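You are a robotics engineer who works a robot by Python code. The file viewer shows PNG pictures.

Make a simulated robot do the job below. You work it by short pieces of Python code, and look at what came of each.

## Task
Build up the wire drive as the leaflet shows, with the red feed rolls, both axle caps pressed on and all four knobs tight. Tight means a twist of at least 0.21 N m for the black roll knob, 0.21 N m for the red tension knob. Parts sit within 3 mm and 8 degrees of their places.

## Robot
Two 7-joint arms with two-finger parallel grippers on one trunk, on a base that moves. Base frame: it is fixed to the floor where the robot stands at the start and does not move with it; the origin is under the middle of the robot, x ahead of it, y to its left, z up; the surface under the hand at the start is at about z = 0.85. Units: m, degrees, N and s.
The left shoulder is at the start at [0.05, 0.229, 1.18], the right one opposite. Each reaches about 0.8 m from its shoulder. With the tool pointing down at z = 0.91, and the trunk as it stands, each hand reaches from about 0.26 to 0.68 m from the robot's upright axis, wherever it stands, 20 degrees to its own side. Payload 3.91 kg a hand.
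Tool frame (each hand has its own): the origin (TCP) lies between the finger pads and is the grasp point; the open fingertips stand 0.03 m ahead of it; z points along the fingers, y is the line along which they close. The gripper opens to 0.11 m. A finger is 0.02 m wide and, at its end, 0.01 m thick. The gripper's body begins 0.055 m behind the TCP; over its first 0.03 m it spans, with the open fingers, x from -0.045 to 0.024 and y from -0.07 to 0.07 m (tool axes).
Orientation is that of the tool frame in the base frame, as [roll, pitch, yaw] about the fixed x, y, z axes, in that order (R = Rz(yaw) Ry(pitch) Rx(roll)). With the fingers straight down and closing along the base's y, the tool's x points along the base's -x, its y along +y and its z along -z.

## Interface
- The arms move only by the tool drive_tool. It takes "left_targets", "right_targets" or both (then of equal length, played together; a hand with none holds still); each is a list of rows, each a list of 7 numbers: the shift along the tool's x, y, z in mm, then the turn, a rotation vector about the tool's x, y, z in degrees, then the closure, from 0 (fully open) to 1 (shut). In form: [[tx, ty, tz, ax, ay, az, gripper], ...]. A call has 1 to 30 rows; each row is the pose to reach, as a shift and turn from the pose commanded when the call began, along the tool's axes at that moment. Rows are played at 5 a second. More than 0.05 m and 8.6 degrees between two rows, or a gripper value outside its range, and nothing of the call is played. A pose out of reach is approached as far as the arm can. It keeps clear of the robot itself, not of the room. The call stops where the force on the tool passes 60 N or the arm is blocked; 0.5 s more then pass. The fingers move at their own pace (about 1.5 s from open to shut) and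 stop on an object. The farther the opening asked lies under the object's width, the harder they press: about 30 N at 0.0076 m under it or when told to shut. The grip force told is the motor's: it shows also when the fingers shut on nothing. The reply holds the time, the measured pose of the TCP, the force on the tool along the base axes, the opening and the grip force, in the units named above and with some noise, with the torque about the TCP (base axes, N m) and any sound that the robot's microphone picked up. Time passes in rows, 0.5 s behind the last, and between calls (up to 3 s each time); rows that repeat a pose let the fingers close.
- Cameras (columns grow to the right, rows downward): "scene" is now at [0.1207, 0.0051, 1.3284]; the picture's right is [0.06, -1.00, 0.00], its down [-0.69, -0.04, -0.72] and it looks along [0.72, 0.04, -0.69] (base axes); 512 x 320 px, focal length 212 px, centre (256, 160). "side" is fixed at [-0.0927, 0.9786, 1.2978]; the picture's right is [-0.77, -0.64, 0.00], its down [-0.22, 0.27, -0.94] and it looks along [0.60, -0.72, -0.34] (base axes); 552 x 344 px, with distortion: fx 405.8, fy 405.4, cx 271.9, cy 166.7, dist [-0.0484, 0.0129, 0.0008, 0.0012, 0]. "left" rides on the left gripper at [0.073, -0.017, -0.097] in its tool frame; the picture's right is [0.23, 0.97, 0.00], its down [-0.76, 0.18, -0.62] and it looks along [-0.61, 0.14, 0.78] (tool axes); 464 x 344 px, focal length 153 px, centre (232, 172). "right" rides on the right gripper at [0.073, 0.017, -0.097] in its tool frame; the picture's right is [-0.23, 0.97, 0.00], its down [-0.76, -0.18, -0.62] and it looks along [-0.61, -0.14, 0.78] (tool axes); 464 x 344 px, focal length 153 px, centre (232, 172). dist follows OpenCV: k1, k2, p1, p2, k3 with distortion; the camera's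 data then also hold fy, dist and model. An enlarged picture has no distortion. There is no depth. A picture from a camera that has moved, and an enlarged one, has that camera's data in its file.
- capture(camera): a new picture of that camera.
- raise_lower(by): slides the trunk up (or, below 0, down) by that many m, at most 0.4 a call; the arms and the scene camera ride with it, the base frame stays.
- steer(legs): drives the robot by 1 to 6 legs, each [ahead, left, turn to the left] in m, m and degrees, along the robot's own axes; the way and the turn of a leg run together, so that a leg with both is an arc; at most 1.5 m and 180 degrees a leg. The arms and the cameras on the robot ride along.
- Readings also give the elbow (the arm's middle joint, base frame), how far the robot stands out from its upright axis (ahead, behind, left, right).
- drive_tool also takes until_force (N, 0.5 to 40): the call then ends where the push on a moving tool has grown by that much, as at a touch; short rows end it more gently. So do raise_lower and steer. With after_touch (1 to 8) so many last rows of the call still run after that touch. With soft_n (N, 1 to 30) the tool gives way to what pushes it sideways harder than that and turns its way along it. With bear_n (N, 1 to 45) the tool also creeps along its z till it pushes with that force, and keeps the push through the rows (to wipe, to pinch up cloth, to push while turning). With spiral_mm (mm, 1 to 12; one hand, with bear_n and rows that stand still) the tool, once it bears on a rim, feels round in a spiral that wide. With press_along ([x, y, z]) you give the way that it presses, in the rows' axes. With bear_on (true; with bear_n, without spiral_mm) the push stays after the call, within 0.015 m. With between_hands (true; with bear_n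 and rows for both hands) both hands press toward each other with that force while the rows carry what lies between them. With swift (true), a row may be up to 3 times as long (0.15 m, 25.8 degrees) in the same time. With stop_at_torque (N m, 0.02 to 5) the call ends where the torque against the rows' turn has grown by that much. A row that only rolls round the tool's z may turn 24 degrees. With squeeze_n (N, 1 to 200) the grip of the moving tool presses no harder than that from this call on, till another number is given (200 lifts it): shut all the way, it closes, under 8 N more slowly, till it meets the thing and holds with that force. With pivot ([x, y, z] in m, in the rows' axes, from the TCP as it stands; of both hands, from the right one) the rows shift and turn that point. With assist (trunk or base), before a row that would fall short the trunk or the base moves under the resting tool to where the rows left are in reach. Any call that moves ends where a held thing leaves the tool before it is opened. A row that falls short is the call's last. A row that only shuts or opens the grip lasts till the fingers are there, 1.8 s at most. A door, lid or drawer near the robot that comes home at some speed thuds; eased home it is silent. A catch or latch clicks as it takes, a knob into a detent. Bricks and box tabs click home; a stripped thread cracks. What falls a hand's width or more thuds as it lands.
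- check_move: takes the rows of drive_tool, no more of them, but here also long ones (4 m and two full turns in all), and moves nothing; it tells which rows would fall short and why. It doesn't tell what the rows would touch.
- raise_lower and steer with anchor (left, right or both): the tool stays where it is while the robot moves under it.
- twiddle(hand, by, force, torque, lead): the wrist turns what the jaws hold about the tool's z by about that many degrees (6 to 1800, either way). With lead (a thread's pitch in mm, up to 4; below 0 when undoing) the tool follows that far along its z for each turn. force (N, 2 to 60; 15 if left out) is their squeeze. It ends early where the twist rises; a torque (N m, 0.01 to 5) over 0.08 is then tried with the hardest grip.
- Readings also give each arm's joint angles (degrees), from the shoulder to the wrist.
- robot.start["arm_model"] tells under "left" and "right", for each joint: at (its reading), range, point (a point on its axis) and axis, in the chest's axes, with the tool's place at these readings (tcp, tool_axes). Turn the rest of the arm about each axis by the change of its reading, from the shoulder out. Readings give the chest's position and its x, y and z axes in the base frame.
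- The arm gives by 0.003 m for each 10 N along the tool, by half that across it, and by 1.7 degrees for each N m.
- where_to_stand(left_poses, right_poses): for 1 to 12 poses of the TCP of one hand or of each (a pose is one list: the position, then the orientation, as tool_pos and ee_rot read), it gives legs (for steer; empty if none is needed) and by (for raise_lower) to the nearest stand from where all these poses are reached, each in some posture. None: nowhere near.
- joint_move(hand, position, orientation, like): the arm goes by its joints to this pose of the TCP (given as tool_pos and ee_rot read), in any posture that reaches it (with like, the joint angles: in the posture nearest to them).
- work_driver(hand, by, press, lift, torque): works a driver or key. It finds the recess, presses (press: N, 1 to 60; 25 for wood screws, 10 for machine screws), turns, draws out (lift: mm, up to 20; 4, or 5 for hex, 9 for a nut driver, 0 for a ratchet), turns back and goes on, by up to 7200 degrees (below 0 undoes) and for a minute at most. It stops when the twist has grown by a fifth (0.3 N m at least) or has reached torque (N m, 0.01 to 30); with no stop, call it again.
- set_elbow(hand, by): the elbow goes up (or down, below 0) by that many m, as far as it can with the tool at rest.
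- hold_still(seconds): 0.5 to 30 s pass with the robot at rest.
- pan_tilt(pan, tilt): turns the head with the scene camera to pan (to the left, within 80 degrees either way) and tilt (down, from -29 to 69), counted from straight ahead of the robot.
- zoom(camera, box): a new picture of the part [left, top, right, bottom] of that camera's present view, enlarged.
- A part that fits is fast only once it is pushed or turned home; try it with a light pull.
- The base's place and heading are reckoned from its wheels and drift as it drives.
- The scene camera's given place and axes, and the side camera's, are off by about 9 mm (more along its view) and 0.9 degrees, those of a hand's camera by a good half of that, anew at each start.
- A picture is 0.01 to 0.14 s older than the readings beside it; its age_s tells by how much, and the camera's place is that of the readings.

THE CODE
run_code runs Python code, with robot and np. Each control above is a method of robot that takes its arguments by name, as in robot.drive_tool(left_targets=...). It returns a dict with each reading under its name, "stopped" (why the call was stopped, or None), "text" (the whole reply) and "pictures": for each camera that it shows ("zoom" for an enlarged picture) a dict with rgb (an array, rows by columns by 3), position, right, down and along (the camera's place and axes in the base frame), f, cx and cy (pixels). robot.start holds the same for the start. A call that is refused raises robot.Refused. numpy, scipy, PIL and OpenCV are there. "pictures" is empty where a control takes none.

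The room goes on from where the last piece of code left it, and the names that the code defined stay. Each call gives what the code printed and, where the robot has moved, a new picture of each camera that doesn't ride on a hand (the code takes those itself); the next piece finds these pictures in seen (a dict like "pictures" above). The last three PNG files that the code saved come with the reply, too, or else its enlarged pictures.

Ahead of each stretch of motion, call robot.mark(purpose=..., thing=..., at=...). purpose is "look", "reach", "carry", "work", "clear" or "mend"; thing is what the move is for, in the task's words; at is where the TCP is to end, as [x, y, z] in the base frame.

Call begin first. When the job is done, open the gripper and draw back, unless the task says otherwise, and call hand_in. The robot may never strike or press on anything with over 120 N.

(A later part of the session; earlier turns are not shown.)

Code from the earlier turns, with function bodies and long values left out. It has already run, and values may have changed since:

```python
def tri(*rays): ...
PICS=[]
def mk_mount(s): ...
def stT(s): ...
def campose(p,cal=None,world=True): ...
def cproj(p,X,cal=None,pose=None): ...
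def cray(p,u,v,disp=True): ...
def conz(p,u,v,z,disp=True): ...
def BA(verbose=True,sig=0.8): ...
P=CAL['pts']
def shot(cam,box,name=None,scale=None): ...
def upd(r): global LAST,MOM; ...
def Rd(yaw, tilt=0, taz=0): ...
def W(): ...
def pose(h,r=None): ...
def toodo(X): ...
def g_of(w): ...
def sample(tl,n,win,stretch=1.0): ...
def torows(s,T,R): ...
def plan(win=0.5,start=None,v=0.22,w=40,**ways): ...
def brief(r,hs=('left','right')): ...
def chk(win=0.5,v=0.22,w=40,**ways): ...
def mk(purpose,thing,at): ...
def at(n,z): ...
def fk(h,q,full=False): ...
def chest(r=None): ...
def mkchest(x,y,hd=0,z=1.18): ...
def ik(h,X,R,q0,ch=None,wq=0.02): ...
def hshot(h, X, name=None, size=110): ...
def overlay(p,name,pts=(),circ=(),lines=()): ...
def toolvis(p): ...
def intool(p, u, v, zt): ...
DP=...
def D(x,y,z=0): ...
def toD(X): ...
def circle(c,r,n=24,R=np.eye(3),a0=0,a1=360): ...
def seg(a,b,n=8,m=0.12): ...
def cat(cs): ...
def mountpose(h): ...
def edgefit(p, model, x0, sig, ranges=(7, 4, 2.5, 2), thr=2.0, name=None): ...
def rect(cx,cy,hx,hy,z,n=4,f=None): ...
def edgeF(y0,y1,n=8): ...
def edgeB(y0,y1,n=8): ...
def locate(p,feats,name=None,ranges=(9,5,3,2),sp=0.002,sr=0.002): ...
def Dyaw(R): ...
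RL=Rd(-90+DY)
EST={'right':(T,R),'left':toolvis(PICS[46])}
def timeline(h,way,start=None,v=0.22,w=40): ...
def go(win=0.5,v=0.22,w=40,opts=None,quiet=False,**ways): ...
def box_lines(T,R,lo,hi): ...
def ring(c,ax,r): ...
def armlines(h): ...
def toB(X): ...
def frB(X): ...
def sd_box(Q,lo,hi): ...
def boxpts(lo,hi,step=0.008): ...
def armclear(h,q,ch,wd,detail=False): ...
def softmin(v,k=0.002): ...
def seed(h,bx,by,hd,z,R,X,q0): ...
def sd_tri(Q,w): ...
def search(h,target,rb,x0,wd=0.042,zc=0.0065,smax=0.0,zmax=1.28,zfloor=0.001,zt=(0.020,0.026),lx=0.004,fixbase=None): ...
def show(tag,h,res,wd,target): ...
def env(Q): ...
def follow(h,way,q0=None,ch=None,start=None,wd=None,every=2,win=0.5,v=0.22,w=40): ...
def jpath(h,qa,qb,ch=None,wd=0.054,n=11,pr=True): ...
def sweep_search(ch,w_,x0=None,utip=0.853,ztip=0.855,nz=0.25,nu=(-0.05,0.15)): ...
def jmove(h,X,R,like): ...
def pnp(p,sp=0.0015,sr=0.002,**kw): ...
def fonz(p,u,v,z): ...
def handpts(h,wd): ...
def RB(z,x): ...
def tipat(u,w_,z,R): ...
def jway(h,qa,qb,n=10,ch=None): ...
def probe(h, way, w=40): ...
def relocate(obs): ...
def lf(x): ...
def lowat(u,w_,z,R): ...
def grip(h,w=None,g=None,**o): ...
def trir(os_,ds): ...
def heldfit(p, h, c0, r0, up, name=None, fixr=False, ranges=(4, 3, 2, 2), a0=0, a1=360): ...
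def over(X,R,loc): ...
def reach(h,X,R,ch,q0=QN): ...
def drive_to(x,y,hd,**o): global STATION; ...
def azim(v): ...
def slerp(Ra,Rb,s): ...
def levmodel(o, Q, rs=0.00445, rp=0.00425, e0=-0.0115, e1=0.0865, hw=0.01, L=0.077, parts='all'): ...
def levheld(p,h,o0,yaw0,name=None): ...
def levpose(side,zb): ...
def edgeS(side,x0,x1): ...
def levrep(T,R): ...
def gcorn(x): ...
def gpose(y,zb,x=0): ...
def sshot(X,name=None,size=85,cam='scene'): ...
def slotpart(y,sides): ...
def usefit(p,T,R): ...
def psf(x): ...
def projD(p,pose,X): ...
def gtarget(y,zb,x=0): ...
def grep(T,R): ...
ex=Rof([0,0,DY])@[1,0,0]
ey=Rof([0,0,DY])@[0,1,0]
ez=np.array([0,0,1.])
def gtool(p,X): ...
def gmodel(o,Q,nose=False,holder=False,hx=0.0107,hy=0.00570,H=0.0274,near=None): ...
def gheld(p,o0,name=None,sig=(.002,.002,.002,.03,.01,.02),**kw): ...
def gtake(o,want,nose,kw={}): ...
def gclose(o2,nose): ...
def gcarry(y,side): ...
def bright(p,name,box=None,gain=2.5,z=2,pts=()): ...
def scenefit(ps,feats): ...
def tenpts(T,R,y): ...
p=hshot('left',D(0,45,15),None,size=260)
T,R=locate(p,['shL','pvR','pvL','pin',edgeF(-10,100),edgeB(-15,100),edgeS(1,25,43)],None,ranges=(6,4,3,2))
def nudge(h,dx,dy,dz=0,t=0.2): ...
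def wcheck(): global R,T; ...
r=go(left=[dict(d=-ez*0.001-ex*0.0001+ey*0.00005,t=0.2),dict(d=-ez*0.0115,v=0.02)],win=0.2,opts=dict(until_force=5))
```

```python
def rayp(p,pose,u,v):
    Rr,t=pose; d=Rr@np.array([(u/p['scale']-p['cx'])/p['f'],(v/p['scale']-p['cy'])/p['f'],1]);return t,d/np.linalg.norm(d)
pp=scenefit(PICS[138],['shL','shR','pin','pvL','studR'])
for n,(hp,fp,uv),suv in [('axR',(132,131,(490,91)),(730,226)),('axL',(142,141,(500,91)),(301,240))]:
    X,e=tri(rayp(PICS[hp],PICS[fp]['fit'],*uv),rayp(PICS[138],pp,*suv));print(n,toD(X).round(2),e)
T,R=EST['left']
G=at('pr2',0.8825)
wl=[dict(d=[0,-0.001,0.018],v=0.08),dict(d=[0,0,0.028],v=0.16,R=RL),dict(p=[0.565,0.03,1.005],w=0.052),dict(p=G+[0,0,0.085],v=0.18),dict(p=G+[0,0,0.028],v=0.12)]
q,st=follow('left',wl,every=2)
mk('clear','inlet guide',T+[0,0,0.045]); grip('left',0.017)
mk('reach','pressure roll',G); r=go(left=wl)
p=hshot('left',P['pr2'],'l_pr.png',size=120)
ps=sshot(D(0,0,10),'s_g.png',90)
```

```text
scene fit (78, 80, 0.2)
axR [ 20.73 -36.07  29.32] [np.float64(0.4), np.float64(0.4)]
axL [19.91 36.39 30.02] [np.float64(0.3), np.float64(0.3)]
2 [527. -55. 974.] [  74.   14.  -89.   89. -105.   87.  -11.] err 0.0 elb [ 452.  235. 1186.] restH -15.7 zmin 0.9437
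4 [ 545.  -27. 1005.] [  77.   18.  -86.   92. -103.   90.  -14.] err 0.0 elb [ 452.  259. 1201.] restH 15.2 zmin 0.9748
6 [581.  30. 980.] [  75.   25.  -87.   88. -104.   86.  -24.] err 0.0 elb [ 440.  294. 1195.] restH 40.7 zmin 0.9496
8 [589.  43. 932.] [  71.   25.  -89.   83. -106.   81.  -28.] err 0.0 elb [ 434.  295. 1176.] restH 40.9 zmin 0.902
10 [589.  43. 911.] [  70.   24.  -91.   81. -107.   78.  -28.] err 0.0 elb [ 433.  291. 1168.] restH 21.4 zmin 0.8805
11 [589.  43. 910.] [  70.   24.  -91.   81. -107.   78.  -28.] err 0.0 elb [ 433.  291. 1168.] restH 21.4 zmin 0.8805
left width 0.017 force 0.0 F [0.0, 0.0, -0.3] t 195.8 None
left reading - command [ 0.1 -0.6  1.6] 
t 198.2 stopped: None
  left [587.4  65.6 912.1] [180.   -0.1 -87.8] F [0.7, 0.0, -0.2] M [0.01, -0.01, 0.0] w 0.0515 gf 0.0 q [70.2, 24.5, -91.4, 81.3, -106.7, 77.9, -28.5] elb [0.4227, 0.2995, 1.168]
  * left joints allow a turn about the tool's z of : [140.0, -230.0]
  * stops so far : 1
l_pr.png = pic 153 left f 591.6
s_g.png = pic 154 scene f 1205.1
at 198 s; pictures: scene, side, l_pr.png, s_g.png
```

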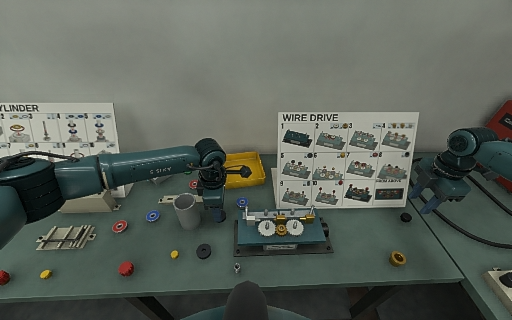

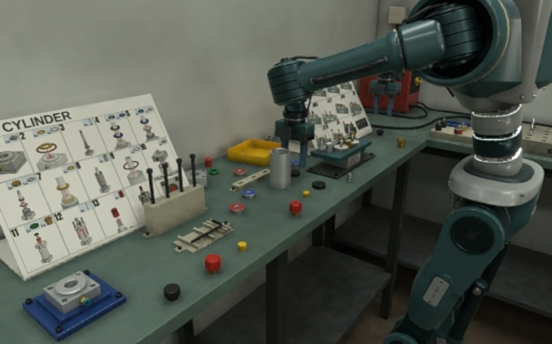

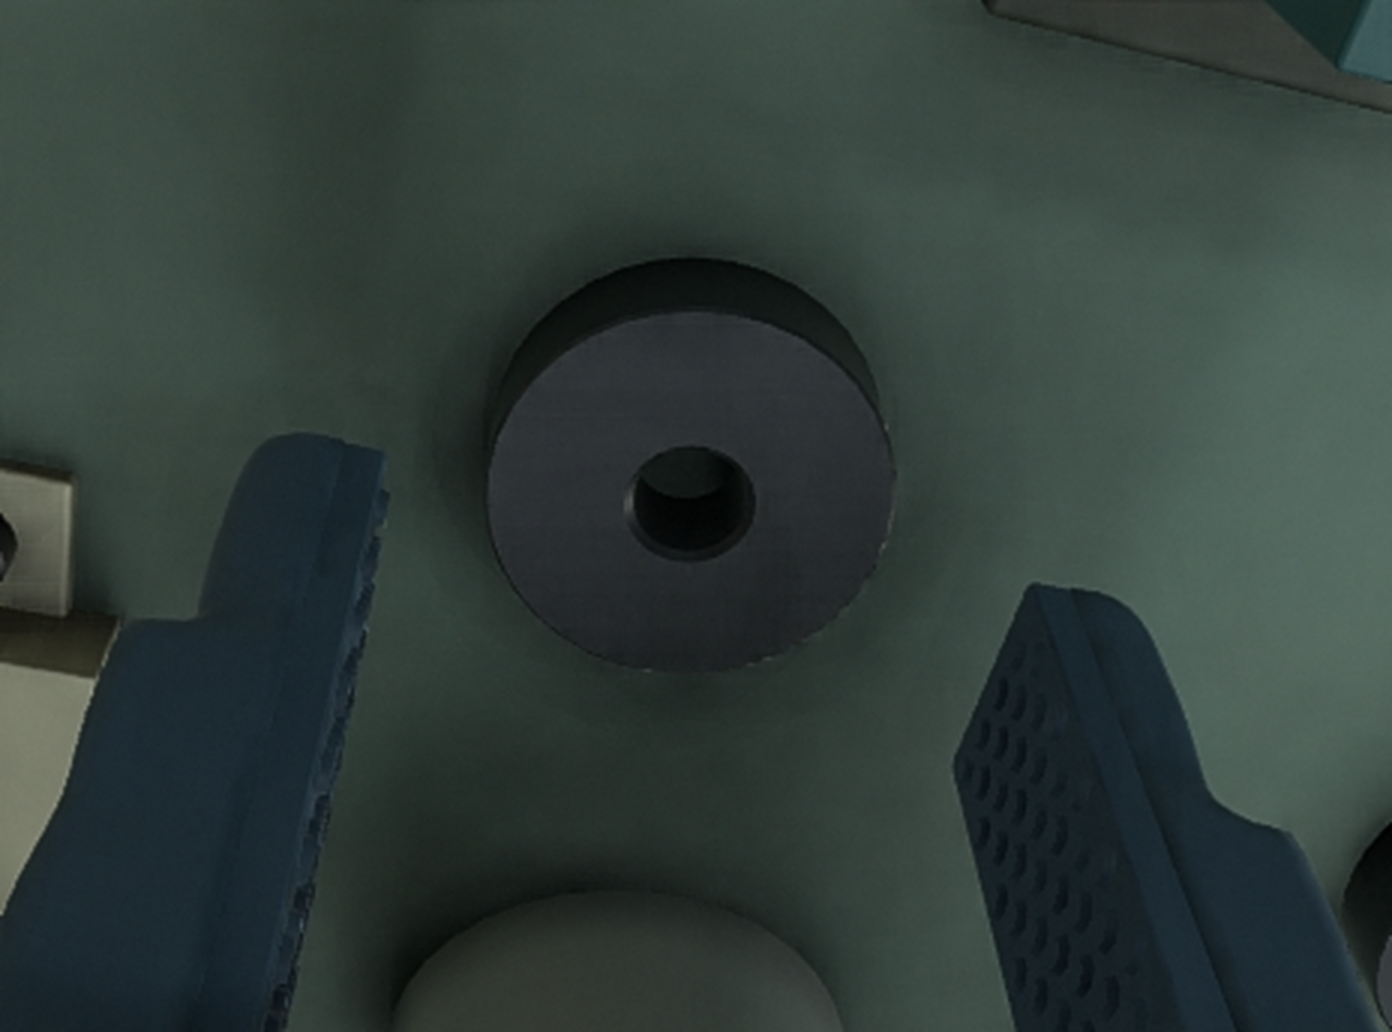

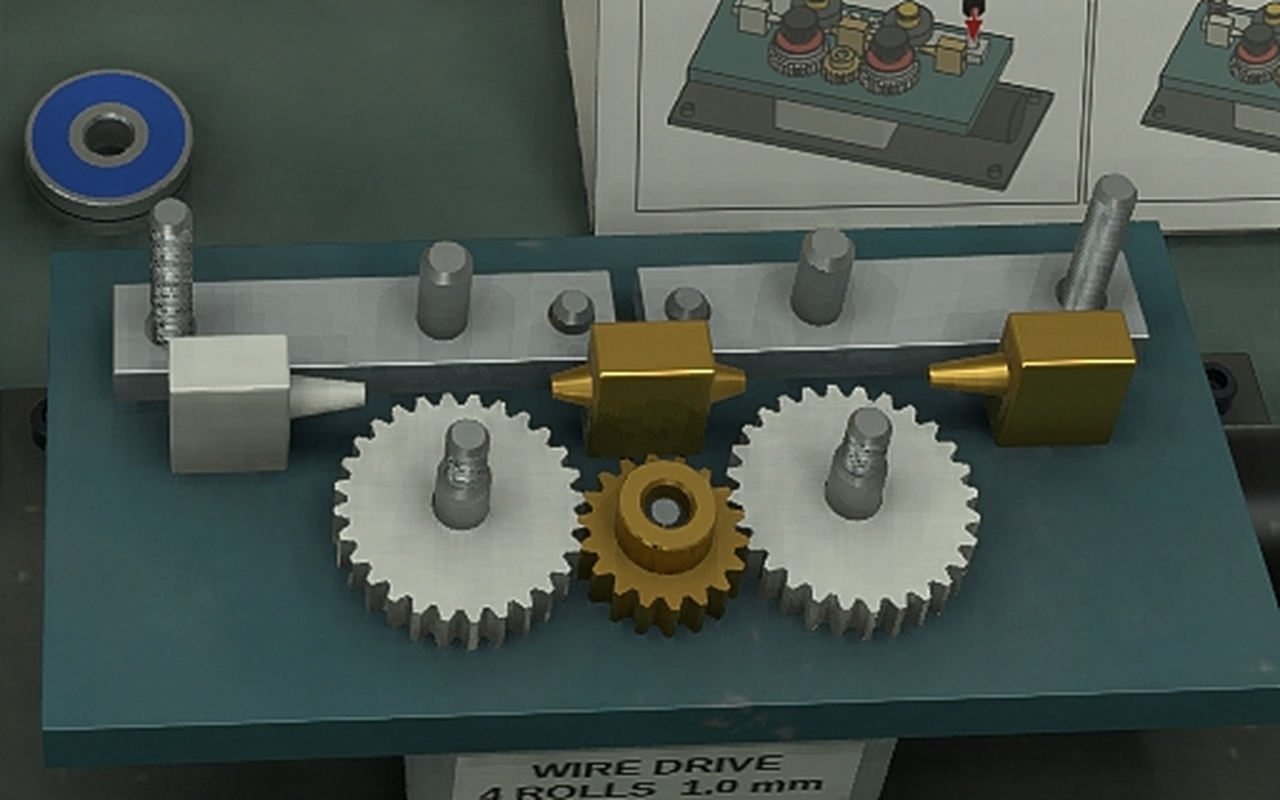

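```python
def discfit(p,h,c0,rs,H=None,name=None,sz=.003,sr=1e-5,ranges=(8,5,3,2,2),arcs=None,rb=None):
    # level disc seen by the hand camera; c0 top centre in the tool frame; rs radii of circles on its top; H height (foot arc toward the camera)
    def model(x):
        cs=[circle(x[:3],x[3+i],36,np.eye(3),*(arcs[i] if arcs else (0,360))) for i in range(len(rs))]
        if H: cs.append(circle(x[:3]+[0,0,x[-1]],rb or x[3],14,np.eye(3),-60,35) if h=='left' else circle(x[:3]+[0,0,x[-1]],rb or x[3],14,np.eye(3),-35,60))
        return (*cat(cs),mountpose(h))
    x,inf=edgefit(p,model,[*c0,*rs]+([H] if H else []),[.003,.003,sz]+[sr]*len(rs)+([sr] if H else []),ranges=ranges,name=name)
    print('disc',(x*1000).round(2),inf); return x
p=PICS[153];Tl,Rl=EST['left'];c0=Rl.T@(at('pr2',0.863)-Tl);print(c0,gtool(p,at('pr2',0.863)))
x=discfit(p,'left',c0,[0.0185,0.006],0.012,'ov.png',sz=1e-5,sr=.002)
```

```text
[ 0.     -0.      0.0475] [-0.0004  0.0014  0.0482]
ov.png = pic 153
disc [ 0.91  0.53 47.5  18.49  5.96 12.27] (82, 86, 0.15)
at 198 s; pictures: ov.png
```

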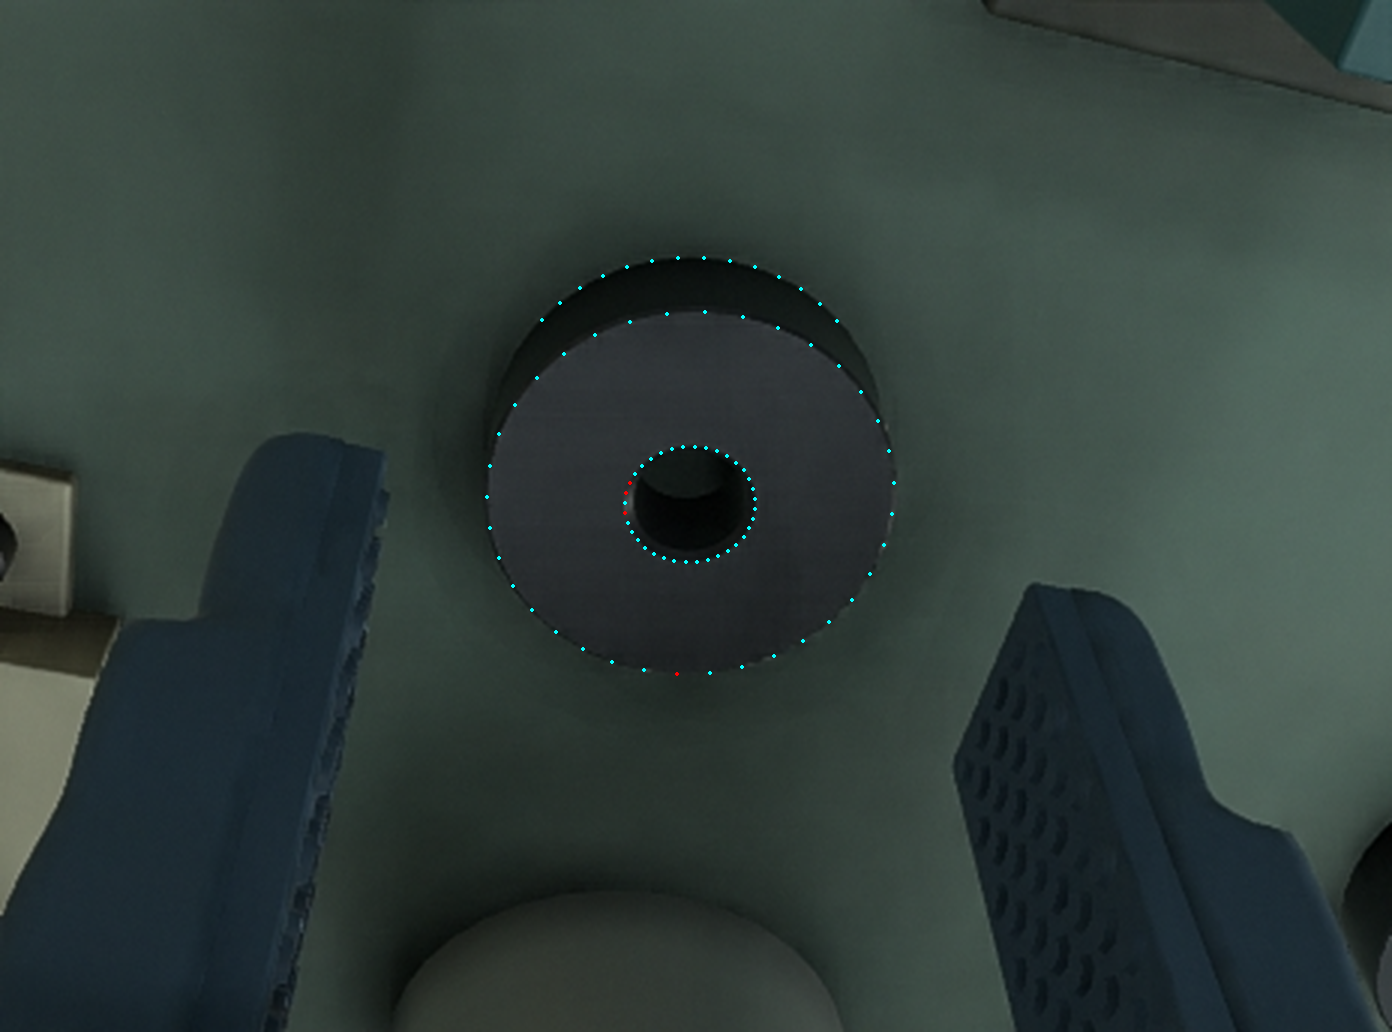

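```python
def take(h,o,want,w,dz=0.012):
    Tl,Rl=EST[h]; G=Tl+Rl@(np.array(o)-want)
    go(quiet=True,win=0.4,**{h:[dict(p=G+[0,0,dz],w=w,v=0.07),dict(p=G,v=0.045)]})
    return grip(h,g=1)
def heldshot(h,c,size=120,name=None):
    T,R=pose(h); return hshot(h,T+R@np.array(c),name,size)
r=take('left',x[:3],np.array([0,0.0002,0.021]),0.048)
p=heldshot('left',[0,0,0.024])
x=discfit(p,'left',[0,0,0.021],[0.0185,0.00596],0.01227,'ov.png',arcs=[(-50,30),(0,360)])
```

```text
left width 0.0365 force 30.0 F [-0.1, 0.1, -0.4] t 200.3 None
ov.png = pic 155
disc [ 1.3  -0.24 20.68 18.5   5.96 12.27] (76, 86, 0.16)
at 200 s; pictures: scene, side, ov.png
```

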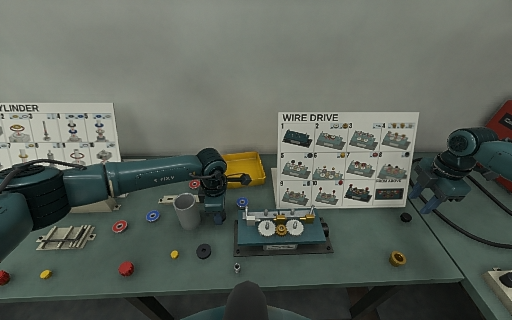

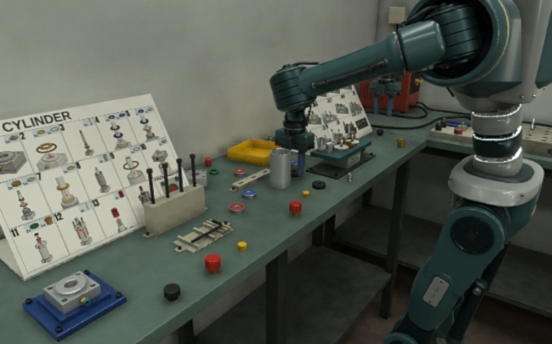

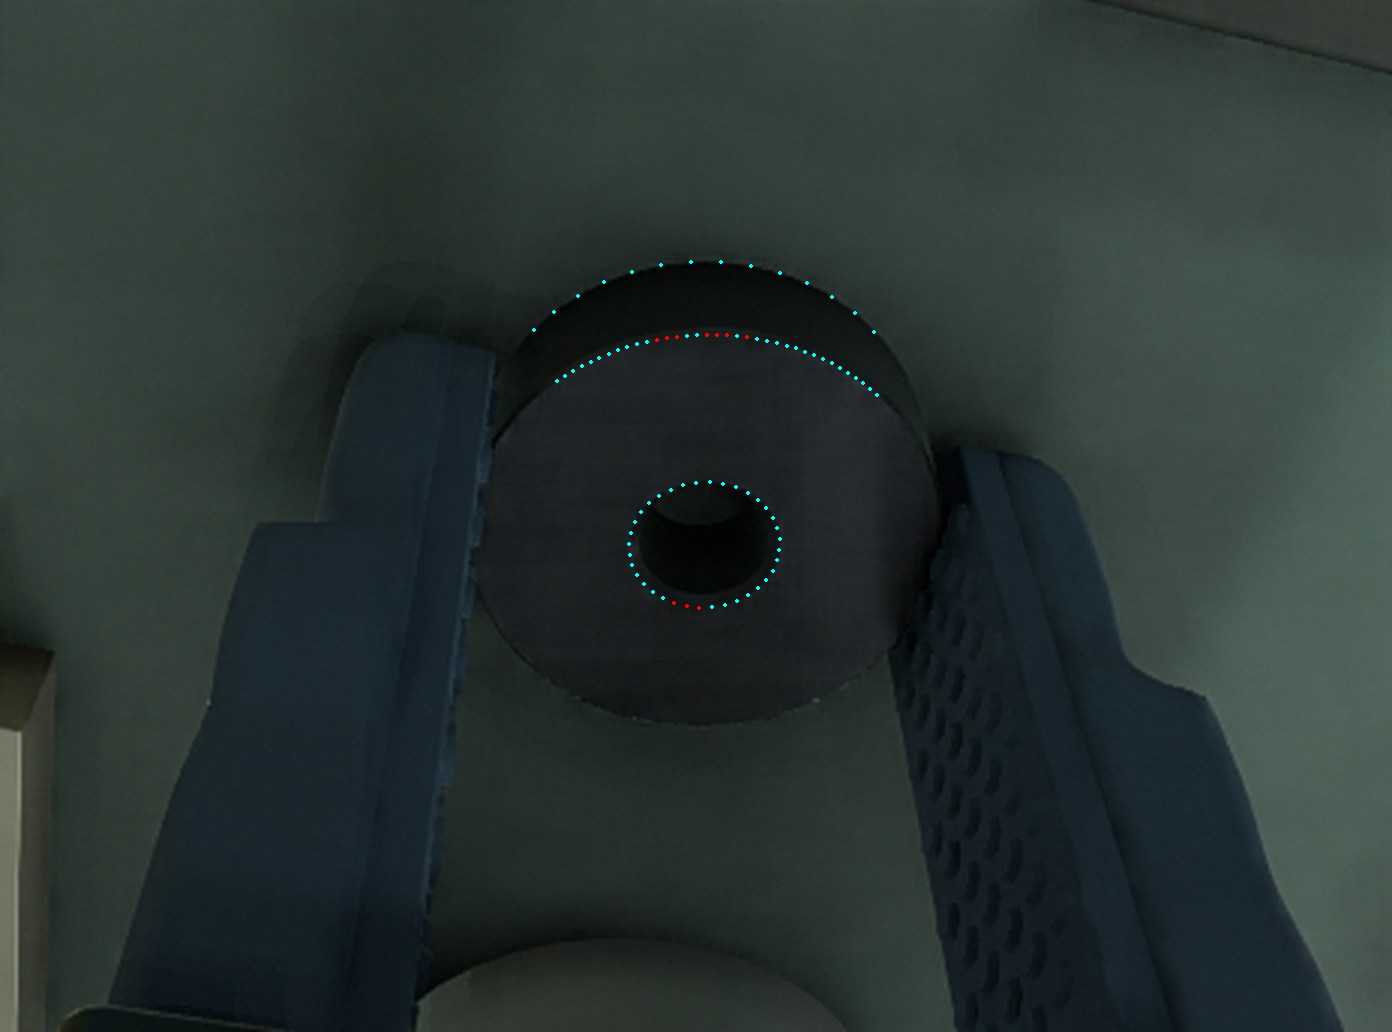

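```python
FOOT=x[:3]+[0,0,0.012]
def put(X,R=None): 
    R=RL if R is None else R; return np.array(X)-R@FOOT
def appr(x,y,z,R=None,top=22):
    # last part of a carry: down and slightly +x,-y, ending 1 mm short of the place
    R=RL if R is None else R
    return [dict(p=put(D(x-3,y+6,z+top),R),R=R,v=0.2),dict(p=put(D(x-1.5,y+2.5,z+6),R),v=0.09),dict(p=put(D(x-0.7,y+1.5,z),R),v=0.035)]
AXR=(20.6,-36.1);AXL=(19.9,36.3)
wg=[dict(d=[0,0,0.03],v=0.12),dict(d=[0.002,-0.012,0.075],v=0.2),dict(p=put(D(45,80,62)),R=RL)]+appr(*AXR,34)
q,st=follow('left',wg,every=2,wd=0.037)
mk('carry','pressure roll',put(D(*AXR,10)))
r=go(left=wg)
p=hshot('left',D(5,-45,15),None,size=260)
overlay(p,'ov.png',pts=[P[k] for k in DP])
```

```text
2 [589.  41. 903.] [  68.   24.  -89.   80. -109.   78.  -29.] err 0.0 elb [ 431.  288. 1160.] restH 17.1 zmin 0.8734
4 [589.  29. 971.] [  74.   24.  -87.   85. -104.   85.  -26.] err 0.0 elb [ 441.  289. 1189.] restH 35.3 zmin 0.9407
6 [ 573.  -36. 1003.] [  78.   15.  -87.   83. -102.   89.  -19.] err 0.0 elb [ 456.  240. 1205.] restH 13.7 zmin 0.9733
8 [ 554. -115. 1003.] [  78.    2.  -88.   74. -101.   88.  -15.] err 0.0 elb [ 459.  170. 1208.] restH 13.9 zmin 0.9735
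10 [ 545. -159.  988.] [  77.   -6.  -90.   66. -102.   86.  -15.] err 0.0 elb [ 451.  126. 1201.] restH -2.1 zmin 0.9575
12 [ 546. -160.  979.] [  76.   -7.  -90.   65. -103.   85.  -15.] err 0.0 elb [ 449.  123. 1198.] restH -10.3 zmin 0.9493
13 [ 546. -160.  979.] [  76.   -7.  -90.   65. -103.   85.  -15.] err 0.0 elb [ 449.  123. 1198.] restH -10.3 zmin 0.9493
left reading - command [ 0.5 -1.2  0.1] 
t 203.0 stopped: None
  left [ 552.3 -139.7  979.4] [180.   -0.1 -87.8] F [-1.1, -0.7, -0.9] M [0.01, -0.01, 0.03] w 0.0363 gf 30.4 q [76.1, -6.9, -89.7, 64.8, -103.4, 85.8, -15.2] elb [0.4437, 0.1322, 1.1941]
  * left joints allow a turn about the tool's z of : [150.0, -190.0]
  * stops so far : 1
ov.png = pic 156 left
at 203 s; pictures: scene, side, ov.png
```

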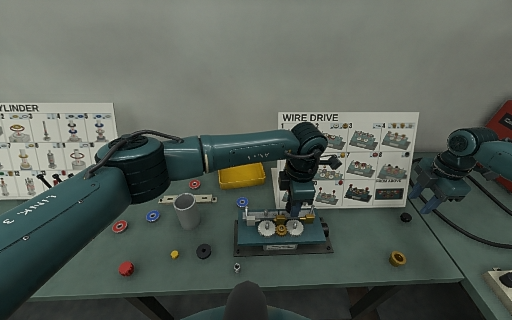

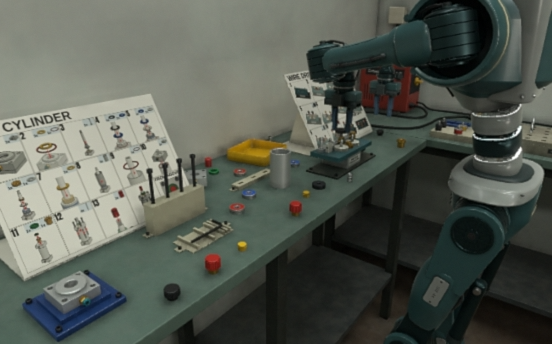

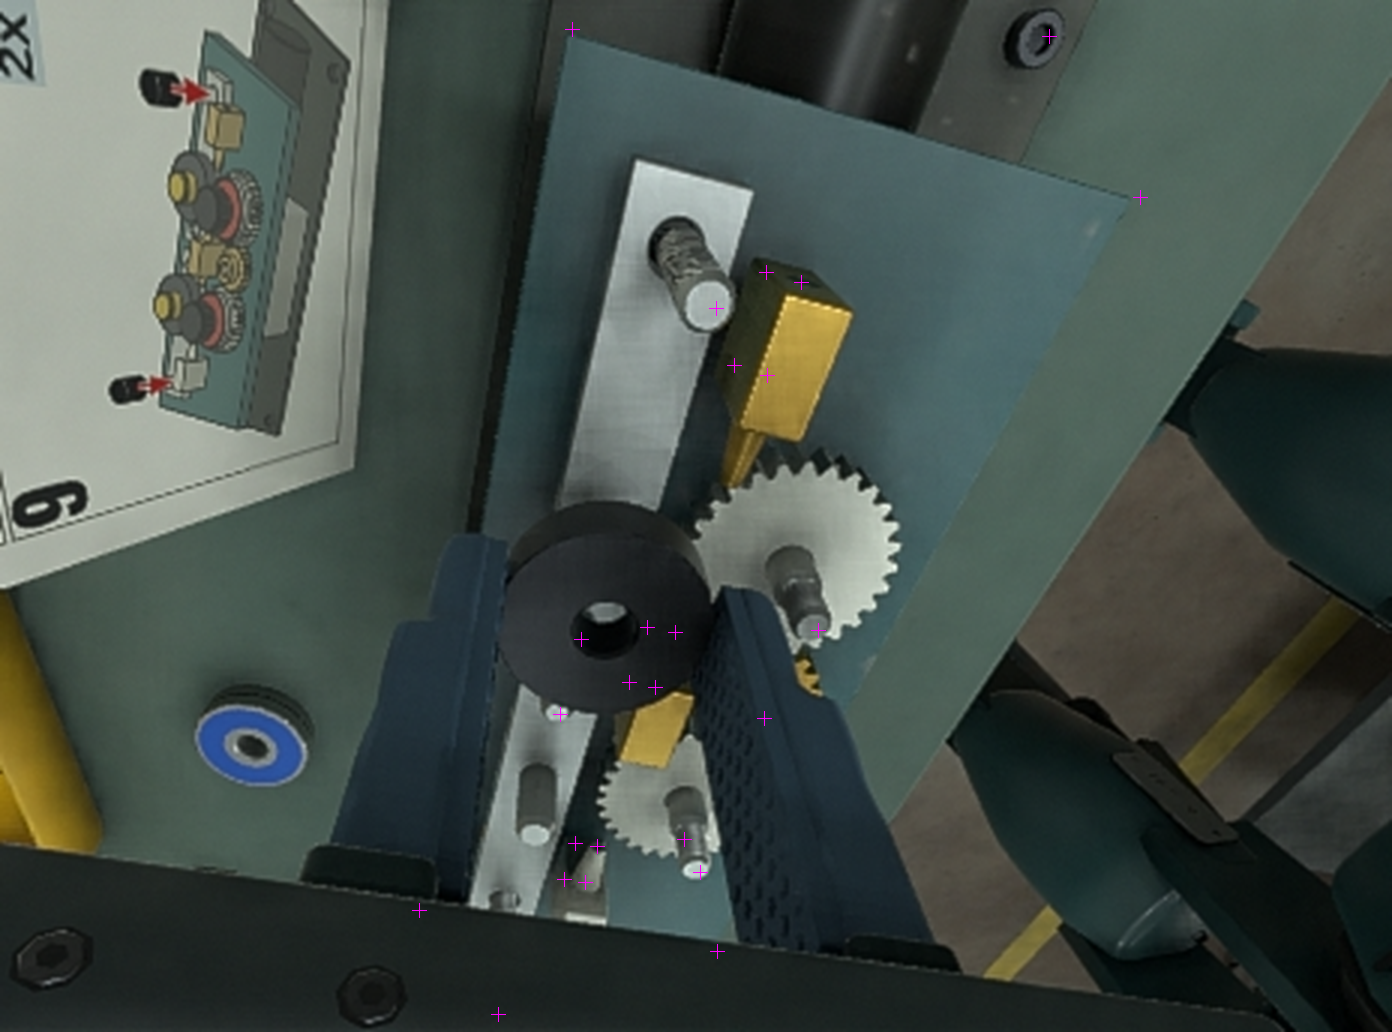

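```python
p=PICS[156]
T,R=locate(p,['studR','shR','shL',edgeF(-108,-10),edgeB(-108,-50),edgeS(-1,-52,42)],None,ranges=(6,4,3,2))
print('foot',toD(T+R@FOOT).round(2))
def lower(h,T,R,x,y,z0,z1,f=5,v=0.025,Rn=None):
    EST[h]=(T,R); Rn=R if Rn is None else Rn
    return go(win=0.2,opts=dict(until_force=f),**{h:[dict(p=put(D(x,y,z0),Rn),R=Rn,t=0.3),dict(p=put(D(x,y,z1),Rn),v=v)]})
ft=toD(T+R@FOOT); assert np.hypot(ft[0]-AXR[0],ft[1]-AXR[1])<3.5
r=lower('left',T,R,*AXR,32,8.5)
p=hshot('left',D(5,-45,15),None,size=260)
T,R=locate(p,['studR','shR',edgeF(-108,-10),edgeB(-108,-60),edgeS(-1,-52,42)],'ov.png',ranges=(6,4,3,2));print('foot',toD(T+R@FOOT).round(2))
```

```text
locate: shift [-0.56 -0.68  1.41] rot [-0.07  0.02  0.06] (73, 74, 0.24)
foot [ 20.9  -35.03  34.58]
left reading - command [-1.9 -1.1  1.9] (took the reading)
t 205.3 stopped: stopped in row 8 (left hand): the force on the tool changed by as much as was asked; the commanded pose now lies on the row's line, as far along as the tool got
  left [ 550.5 -141.   955.7] [-179.9   -0.2  -87.8] F [0.7, -0.2, 0.3] M [-0.04, -0.02, -0.01] w 0.0363 gf 29.9 q [74.1, -7.6, -91.2, 62.9, -104.7, 83.5, -15.9] elb [0.4413, 0.1271, 1.1825]
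  * left joints allow a turn about the tool's z of : [150.0, -190.0]
  * stops so far : 1
  * stopped in row 8 (left hand) : the force on the tool changed by as much as was asked; the commanded pose now lies on the row's line, as far along as the tool got
ov.png = pic 157
locate: shift [-0.13  0.36  2.07] rot [-0.06  0.02  0.03] (47, 58, 0.32)
foot [ 19.86 -36.28  11.89]
at 205 s; pictures: scene, side, ov.png
```

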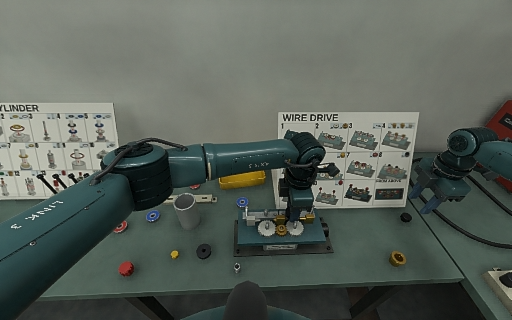

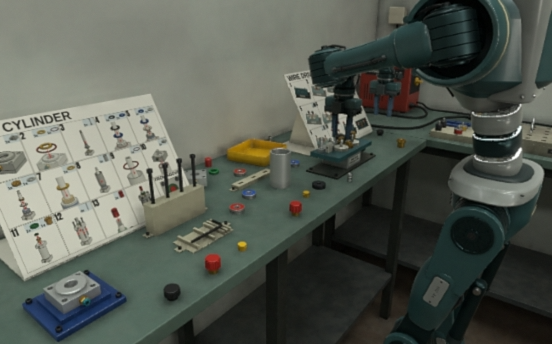

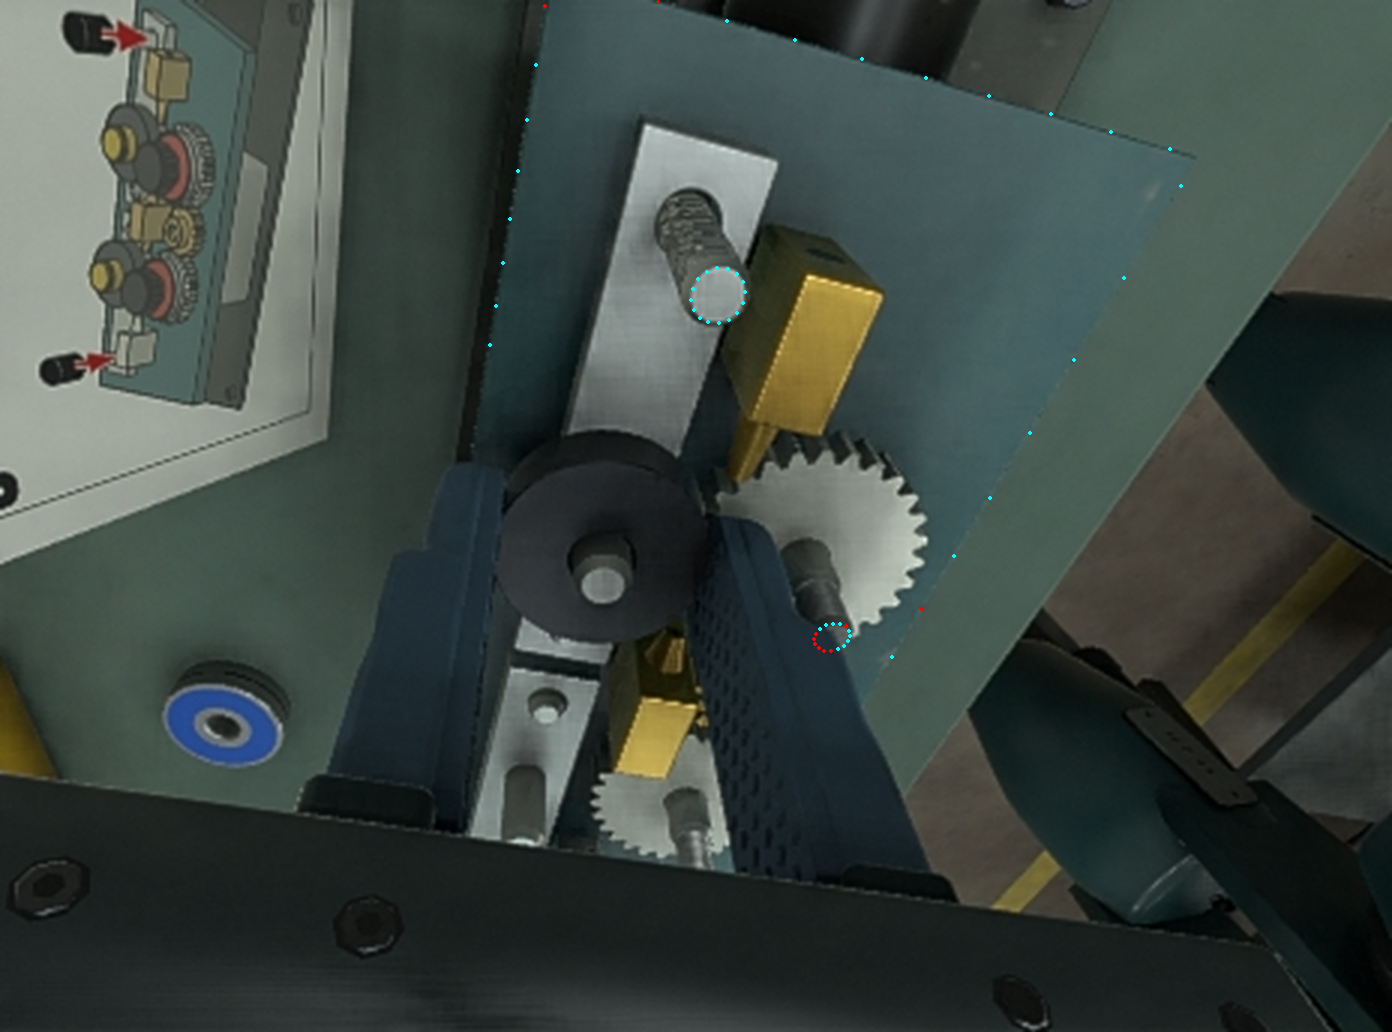

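```python
EST['left']=(T,R)
G=at('pr1',0.8825)
wl=[dict(d=[0,0,0.018],v=0.08),dict(d=[0,0.002,0.03],v=0.17,R=RL),dict(p=D(-15,60,92),w=0.052),dict(p=G+[0.004,-0.04,0.10]),dict(p=G+[0,0,0.06],v=0.18),dict(p=G+[0,0,0.024],v=0.1)]
q,st=follow('left',wl,every=2)
mk('clear','pressure roll',T+[0,0,0.048]); grip('left',0.043)
mk('reach','pressure roll',G); r=go(left=wl)
p=hshot('left',P['pr1'],None,size=120)
Tl,Rl=EST['left'];x=discfit(p,'left',Rl.T@(at('pr1',0.863)-Tl),[0.0185,0.00596],0.01227,'ov.png',sz=.002)
```

```text
2 [ 546. -162.  971.] [  75.   -7.  -90.   64. -104.   85.  -16.] err 0.0 elb [ 447.  121. 1190.] restH -16.4 zmin 0.9411
4 [ 534. -129. 1004.] [  78.    0.  -89.   77. -102.   88.  -11.] err 0.0 elb [ 458.  162. 1207.] restH 14.6 zmin 0.9742
6 [ 506.  -47. 1000.] [  77.   16.  -90.   97. -103.   88.   -6.] err 0.0 elb [ 454.  249. 1202.] restH 10.1 zmin 0.9697
8 [486.  33. 978.] [  75.   31.  -91.  110. -106.   86.   -8.] err 0.0 elb [ 427.  326. 1196.] restH 42.2 zmin 0.9485
10 [482.  74. 934.] [  71.   38.  -96.  111. -110.   80.  -11.] err 0.0 elb [ 406.  359. 1185.] restH 31.3 zmin 0.9043
12 [482.  76. 907.] [  68.   38.  -97.  109. -113.   77.  -12.] err 0.0 elb [ 402.  357. 1171.] restH 17.4 zmin 0.8772
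13 [482.  76. 907.] [  68.   38.  -97.  109. -114.   77.  -12.] err 0.0 elb [ 402.  357. 1170.] restH 16.9 zmin 0.8765
left width 0.0437 force 0.0 F [-0.7, 0.5, 0.5] t 205.8 None
left reading - command [ 0.8  0.6 -0.5] 
t 208.6 stopped: None
  left [479.   96.3 906. ] [180.    0.  -87.8] F [-0.1, 0.4, -0.7] M [0.01, 0.0, -0.01] w 0.0516 gf 0.1 q [67.6, 37.8, -96.0, 108.7, -113.5, 77.6, -13.0] elb [0.3881, 0.3666, 1.168]
  * left joints allow a turn about the tool's z of : [160.0, -220.0]
  * stops so far : 1
ov.png = pic 158
disc [ 1.18  0.79 41.95 18.5   5.96 12.27] (80, 86, 0.16)
at 209 s; pictures: scene, side, ov.png
```

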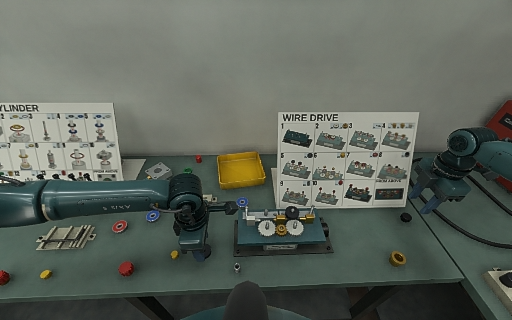

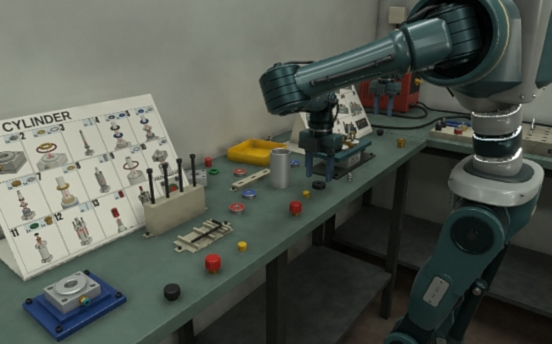

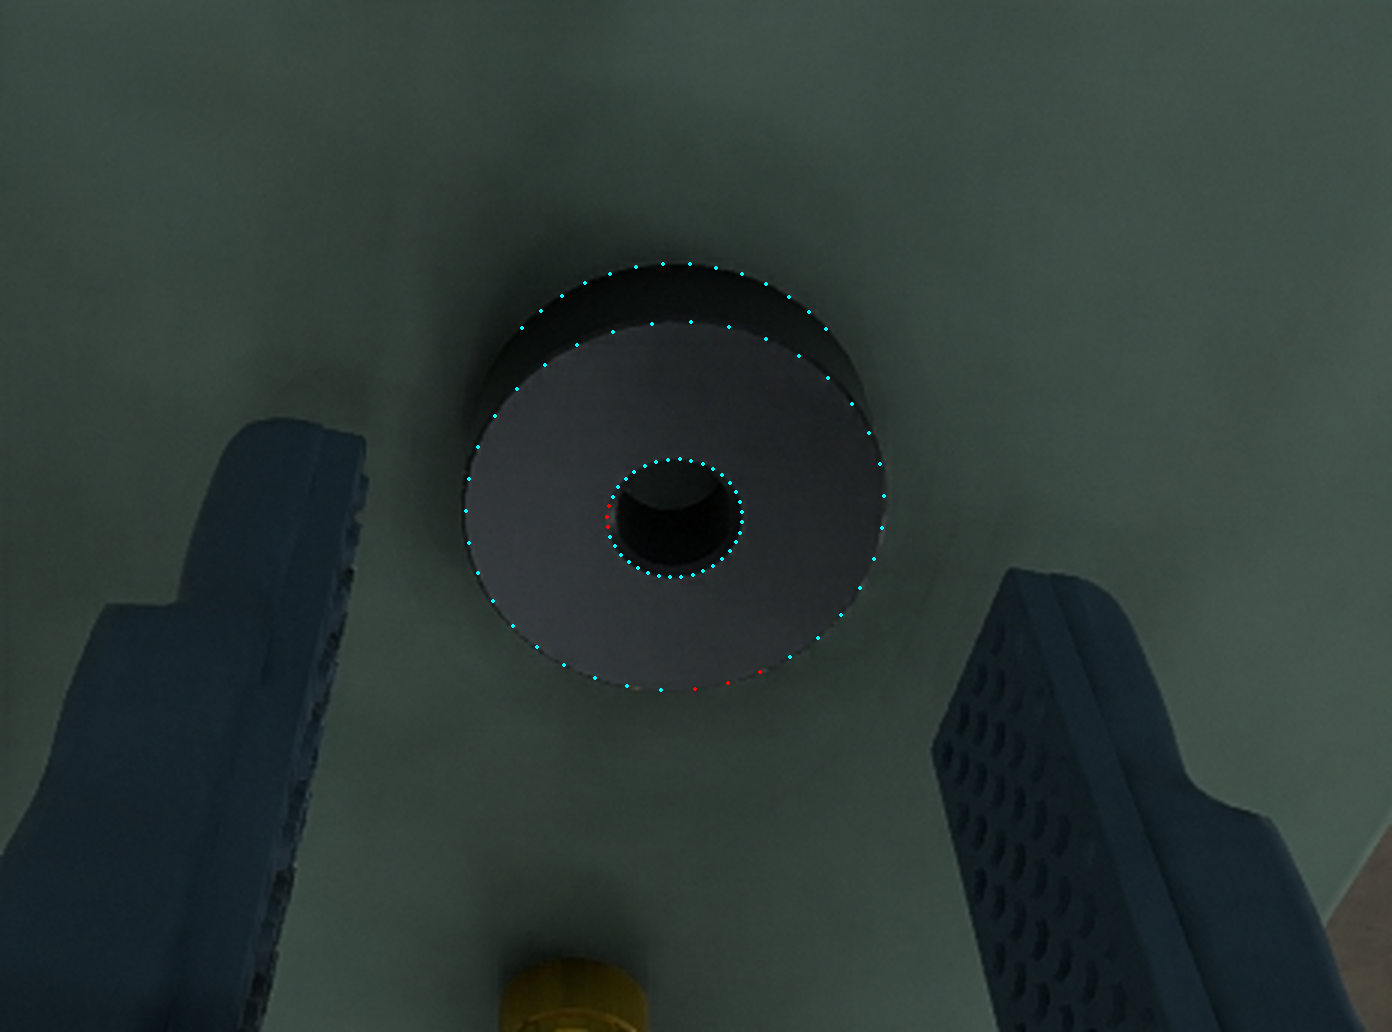

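```python
r=take('left',x[:3],np.array([0,0.0002,0.021]),0.048)
p=heldshot('left',[0,0,0.024])
x=discfit(p,'left',[0,0,0.021],[0.0185,0.00596],0.01227,None,arcs=[(130,210),(0,360)])
assert abs(r['left_grip_width']-0.0365)<0.001 and np.abs(x[:2]).max()<0.004
FOOT=x[:3]+[0,0,0.012]
wg=[dict(d=[0,0,0.03],v=0.12),dict(d=[0.004,-0.012,0.075],v=0.2),dict(p=put(D(-15,110,62)),R=RL)]+appr(*AXL,34)
q,st=follow('left',wg,every=2,wd=0.037)
mk('carry','pressure roll',put(D(*AXL,10)))
r=go(left=wg)
p=hshot('left',D(5,15,15),None,size=260)
T,R=locate(p,['pvR','pin','shL',edgeF(-40,60),edgeB(-10,20)],'ov.png',ranges=(6,4,3,2));print('foot',toD(T+R@FOOT).round(2))
```

```text
left width 0.0373 force 29.7 F [0.2, -0.2, 0.1] t 210.5 None
disc [-0.5  -0.17 20.78 18.5   5.96 12.27] (86, 86, 0.18)
2 [481.  75. 905.] [  67.   37.  -96.  109. -114.   78.  -12.] err 0.0 elb [ 401.  356. 1167.] restH 16.5 zmin 0.875
4 [485.  63. 972.] [  74.   37.  -92.  113. -106.   84.  -10.] err 0.0 elb [ 413.  353. 1197.] restH 43.7 zmin 0.9421
6 [ 506.   -2. 1003.] [  78.   25.  -89.  103. -102.   88.   -8.] err 0.0 elb [ 444.  292. 1207.] restH 24.3 zmin 0.9731
8 [ 537.  -72. 1000.] [  80.   11.  -91.   86. -100.   86.  -11.] err 0.0 elb [ 460.  218. 1214.] restH 10.7 zmin 0.9703
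10 [545. -90. 981.] [  78.    7.  -93.   80. -101.   84.  -13.] err 0.0 elb [ 460.  197. 1205.] restH -8.3 zmin 0.9513
12 [545. -90. 979.] [  78.    7.  -93.   80. -101.   84.  -13.] err 0.0 elb [ 459.  196. 1205.] restH -10.2 zmin 0.9494
left reading - command [ 0.4 -0.2 -0.9] 
t 213.1 stopped: None
  left [548.7 -68.2 978.5] [-179.7    0.   -87.8] F [0.4, 0.4, -1.2] M [-0.05, -0.03, 0.01] w 0.0373 gf 29.8 q [75.8, 6.7, -89.5, 80.4, -104.0, 86.4, -13.4] elb [0.451, 0.2052, 1.1897]
  * left joints allow a turn about the tool's z of : [160.0, -190.0]
  * stops so far : 1
ov.png = pic 160
locate: shift [-0.25  0.69  0.53] rot [-0.    0.01 -0.  ] (61, 64, 0.13)
foot [19.82 37.64 34.02]
at 213 s; pictures: scene, side, ov.png
```

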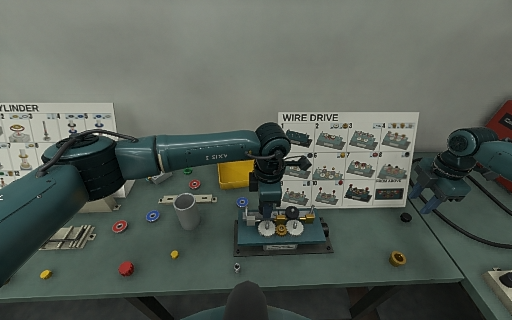

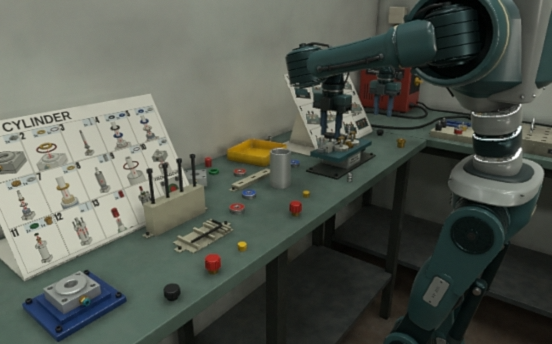

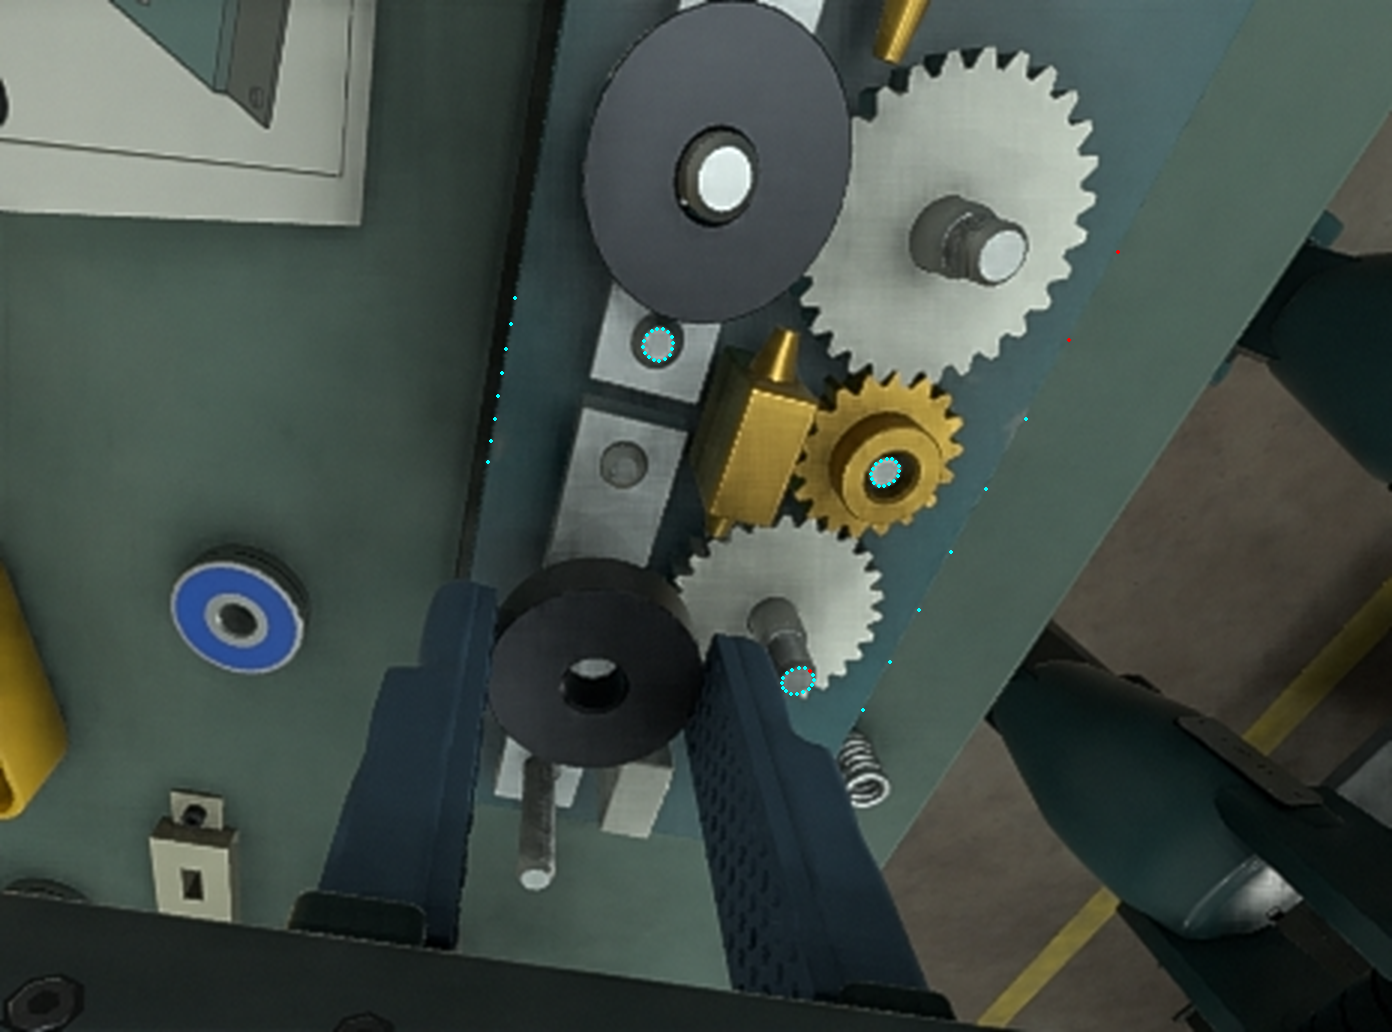

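```python
p=PICS[160]
def axfit(p,xy,z=30):
    x,inf=edgefit(p,lambda x:(*circle(D(x[0],x[1],z),x[2]/1000,24),p['fit']),[*xy,3.5],[2,2,.5],ranges=(4,3,2,2));print('axle',x.round(2),inf);return x[:2]
axfit(p,AXR)
r=lower('left',T,R,*AXL,32,8.5)
p=hshot('left',D(5,5,15),None,size=280)
T,R=locate(p,['pvR','pin','shR',edgeF(-35,40),edgeB(-10,20)],'ov.png',ranges=(6,4,3,2));print('foot',toD(T+R@FOOT).round(2))
axfit(p,AXR);axfit(p,AXL)
```

```text
axle [ 19.55 -35.71   3.54] (24, 24, 0.04)
left reading - command [-0.9 -1.4  2. ] (took the reading)
t 215.3 stopped: stopped in row 8 (left hand): the force on the tool changed by as much as was asked; the commanded pose now lies on the row's line, as far along as the tool got
  left [548.  -70.9 955.9] [-179.8    0.   -87.8] F [-0.2, 0.2, 0.5] M [-0.03, 0.01, 0.04] w 0.0373 gf 30.1 q [73.8, 6.0, -90.9, 78.4, -105.5, 84.2, -14.1] elb [0.446, 0.2022, 1.1815]
  * left joints allow a turn about the tool's z of : [160.0, -210.0]
  * stops so far : 1
  * stopped in row 8 (left hand) : the force on the tool changed by as much as was asked; the commanded pose now lies on the row's line, as far along as the tool got
ov.png = pic 161
locate: shift [ 0.06 -0.85 -0.04] rot [0.   0.02 0.03] (63, 64, 0.22)
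foot [19.81 35.99 11.03]
axle [ 19.54 -35.65   3.54] (24, 24, 0.07)
axle [19.61 36.24  3.51] (24, 24, 0.09)
at 215 s; pictures: scene, side, ov.png
```

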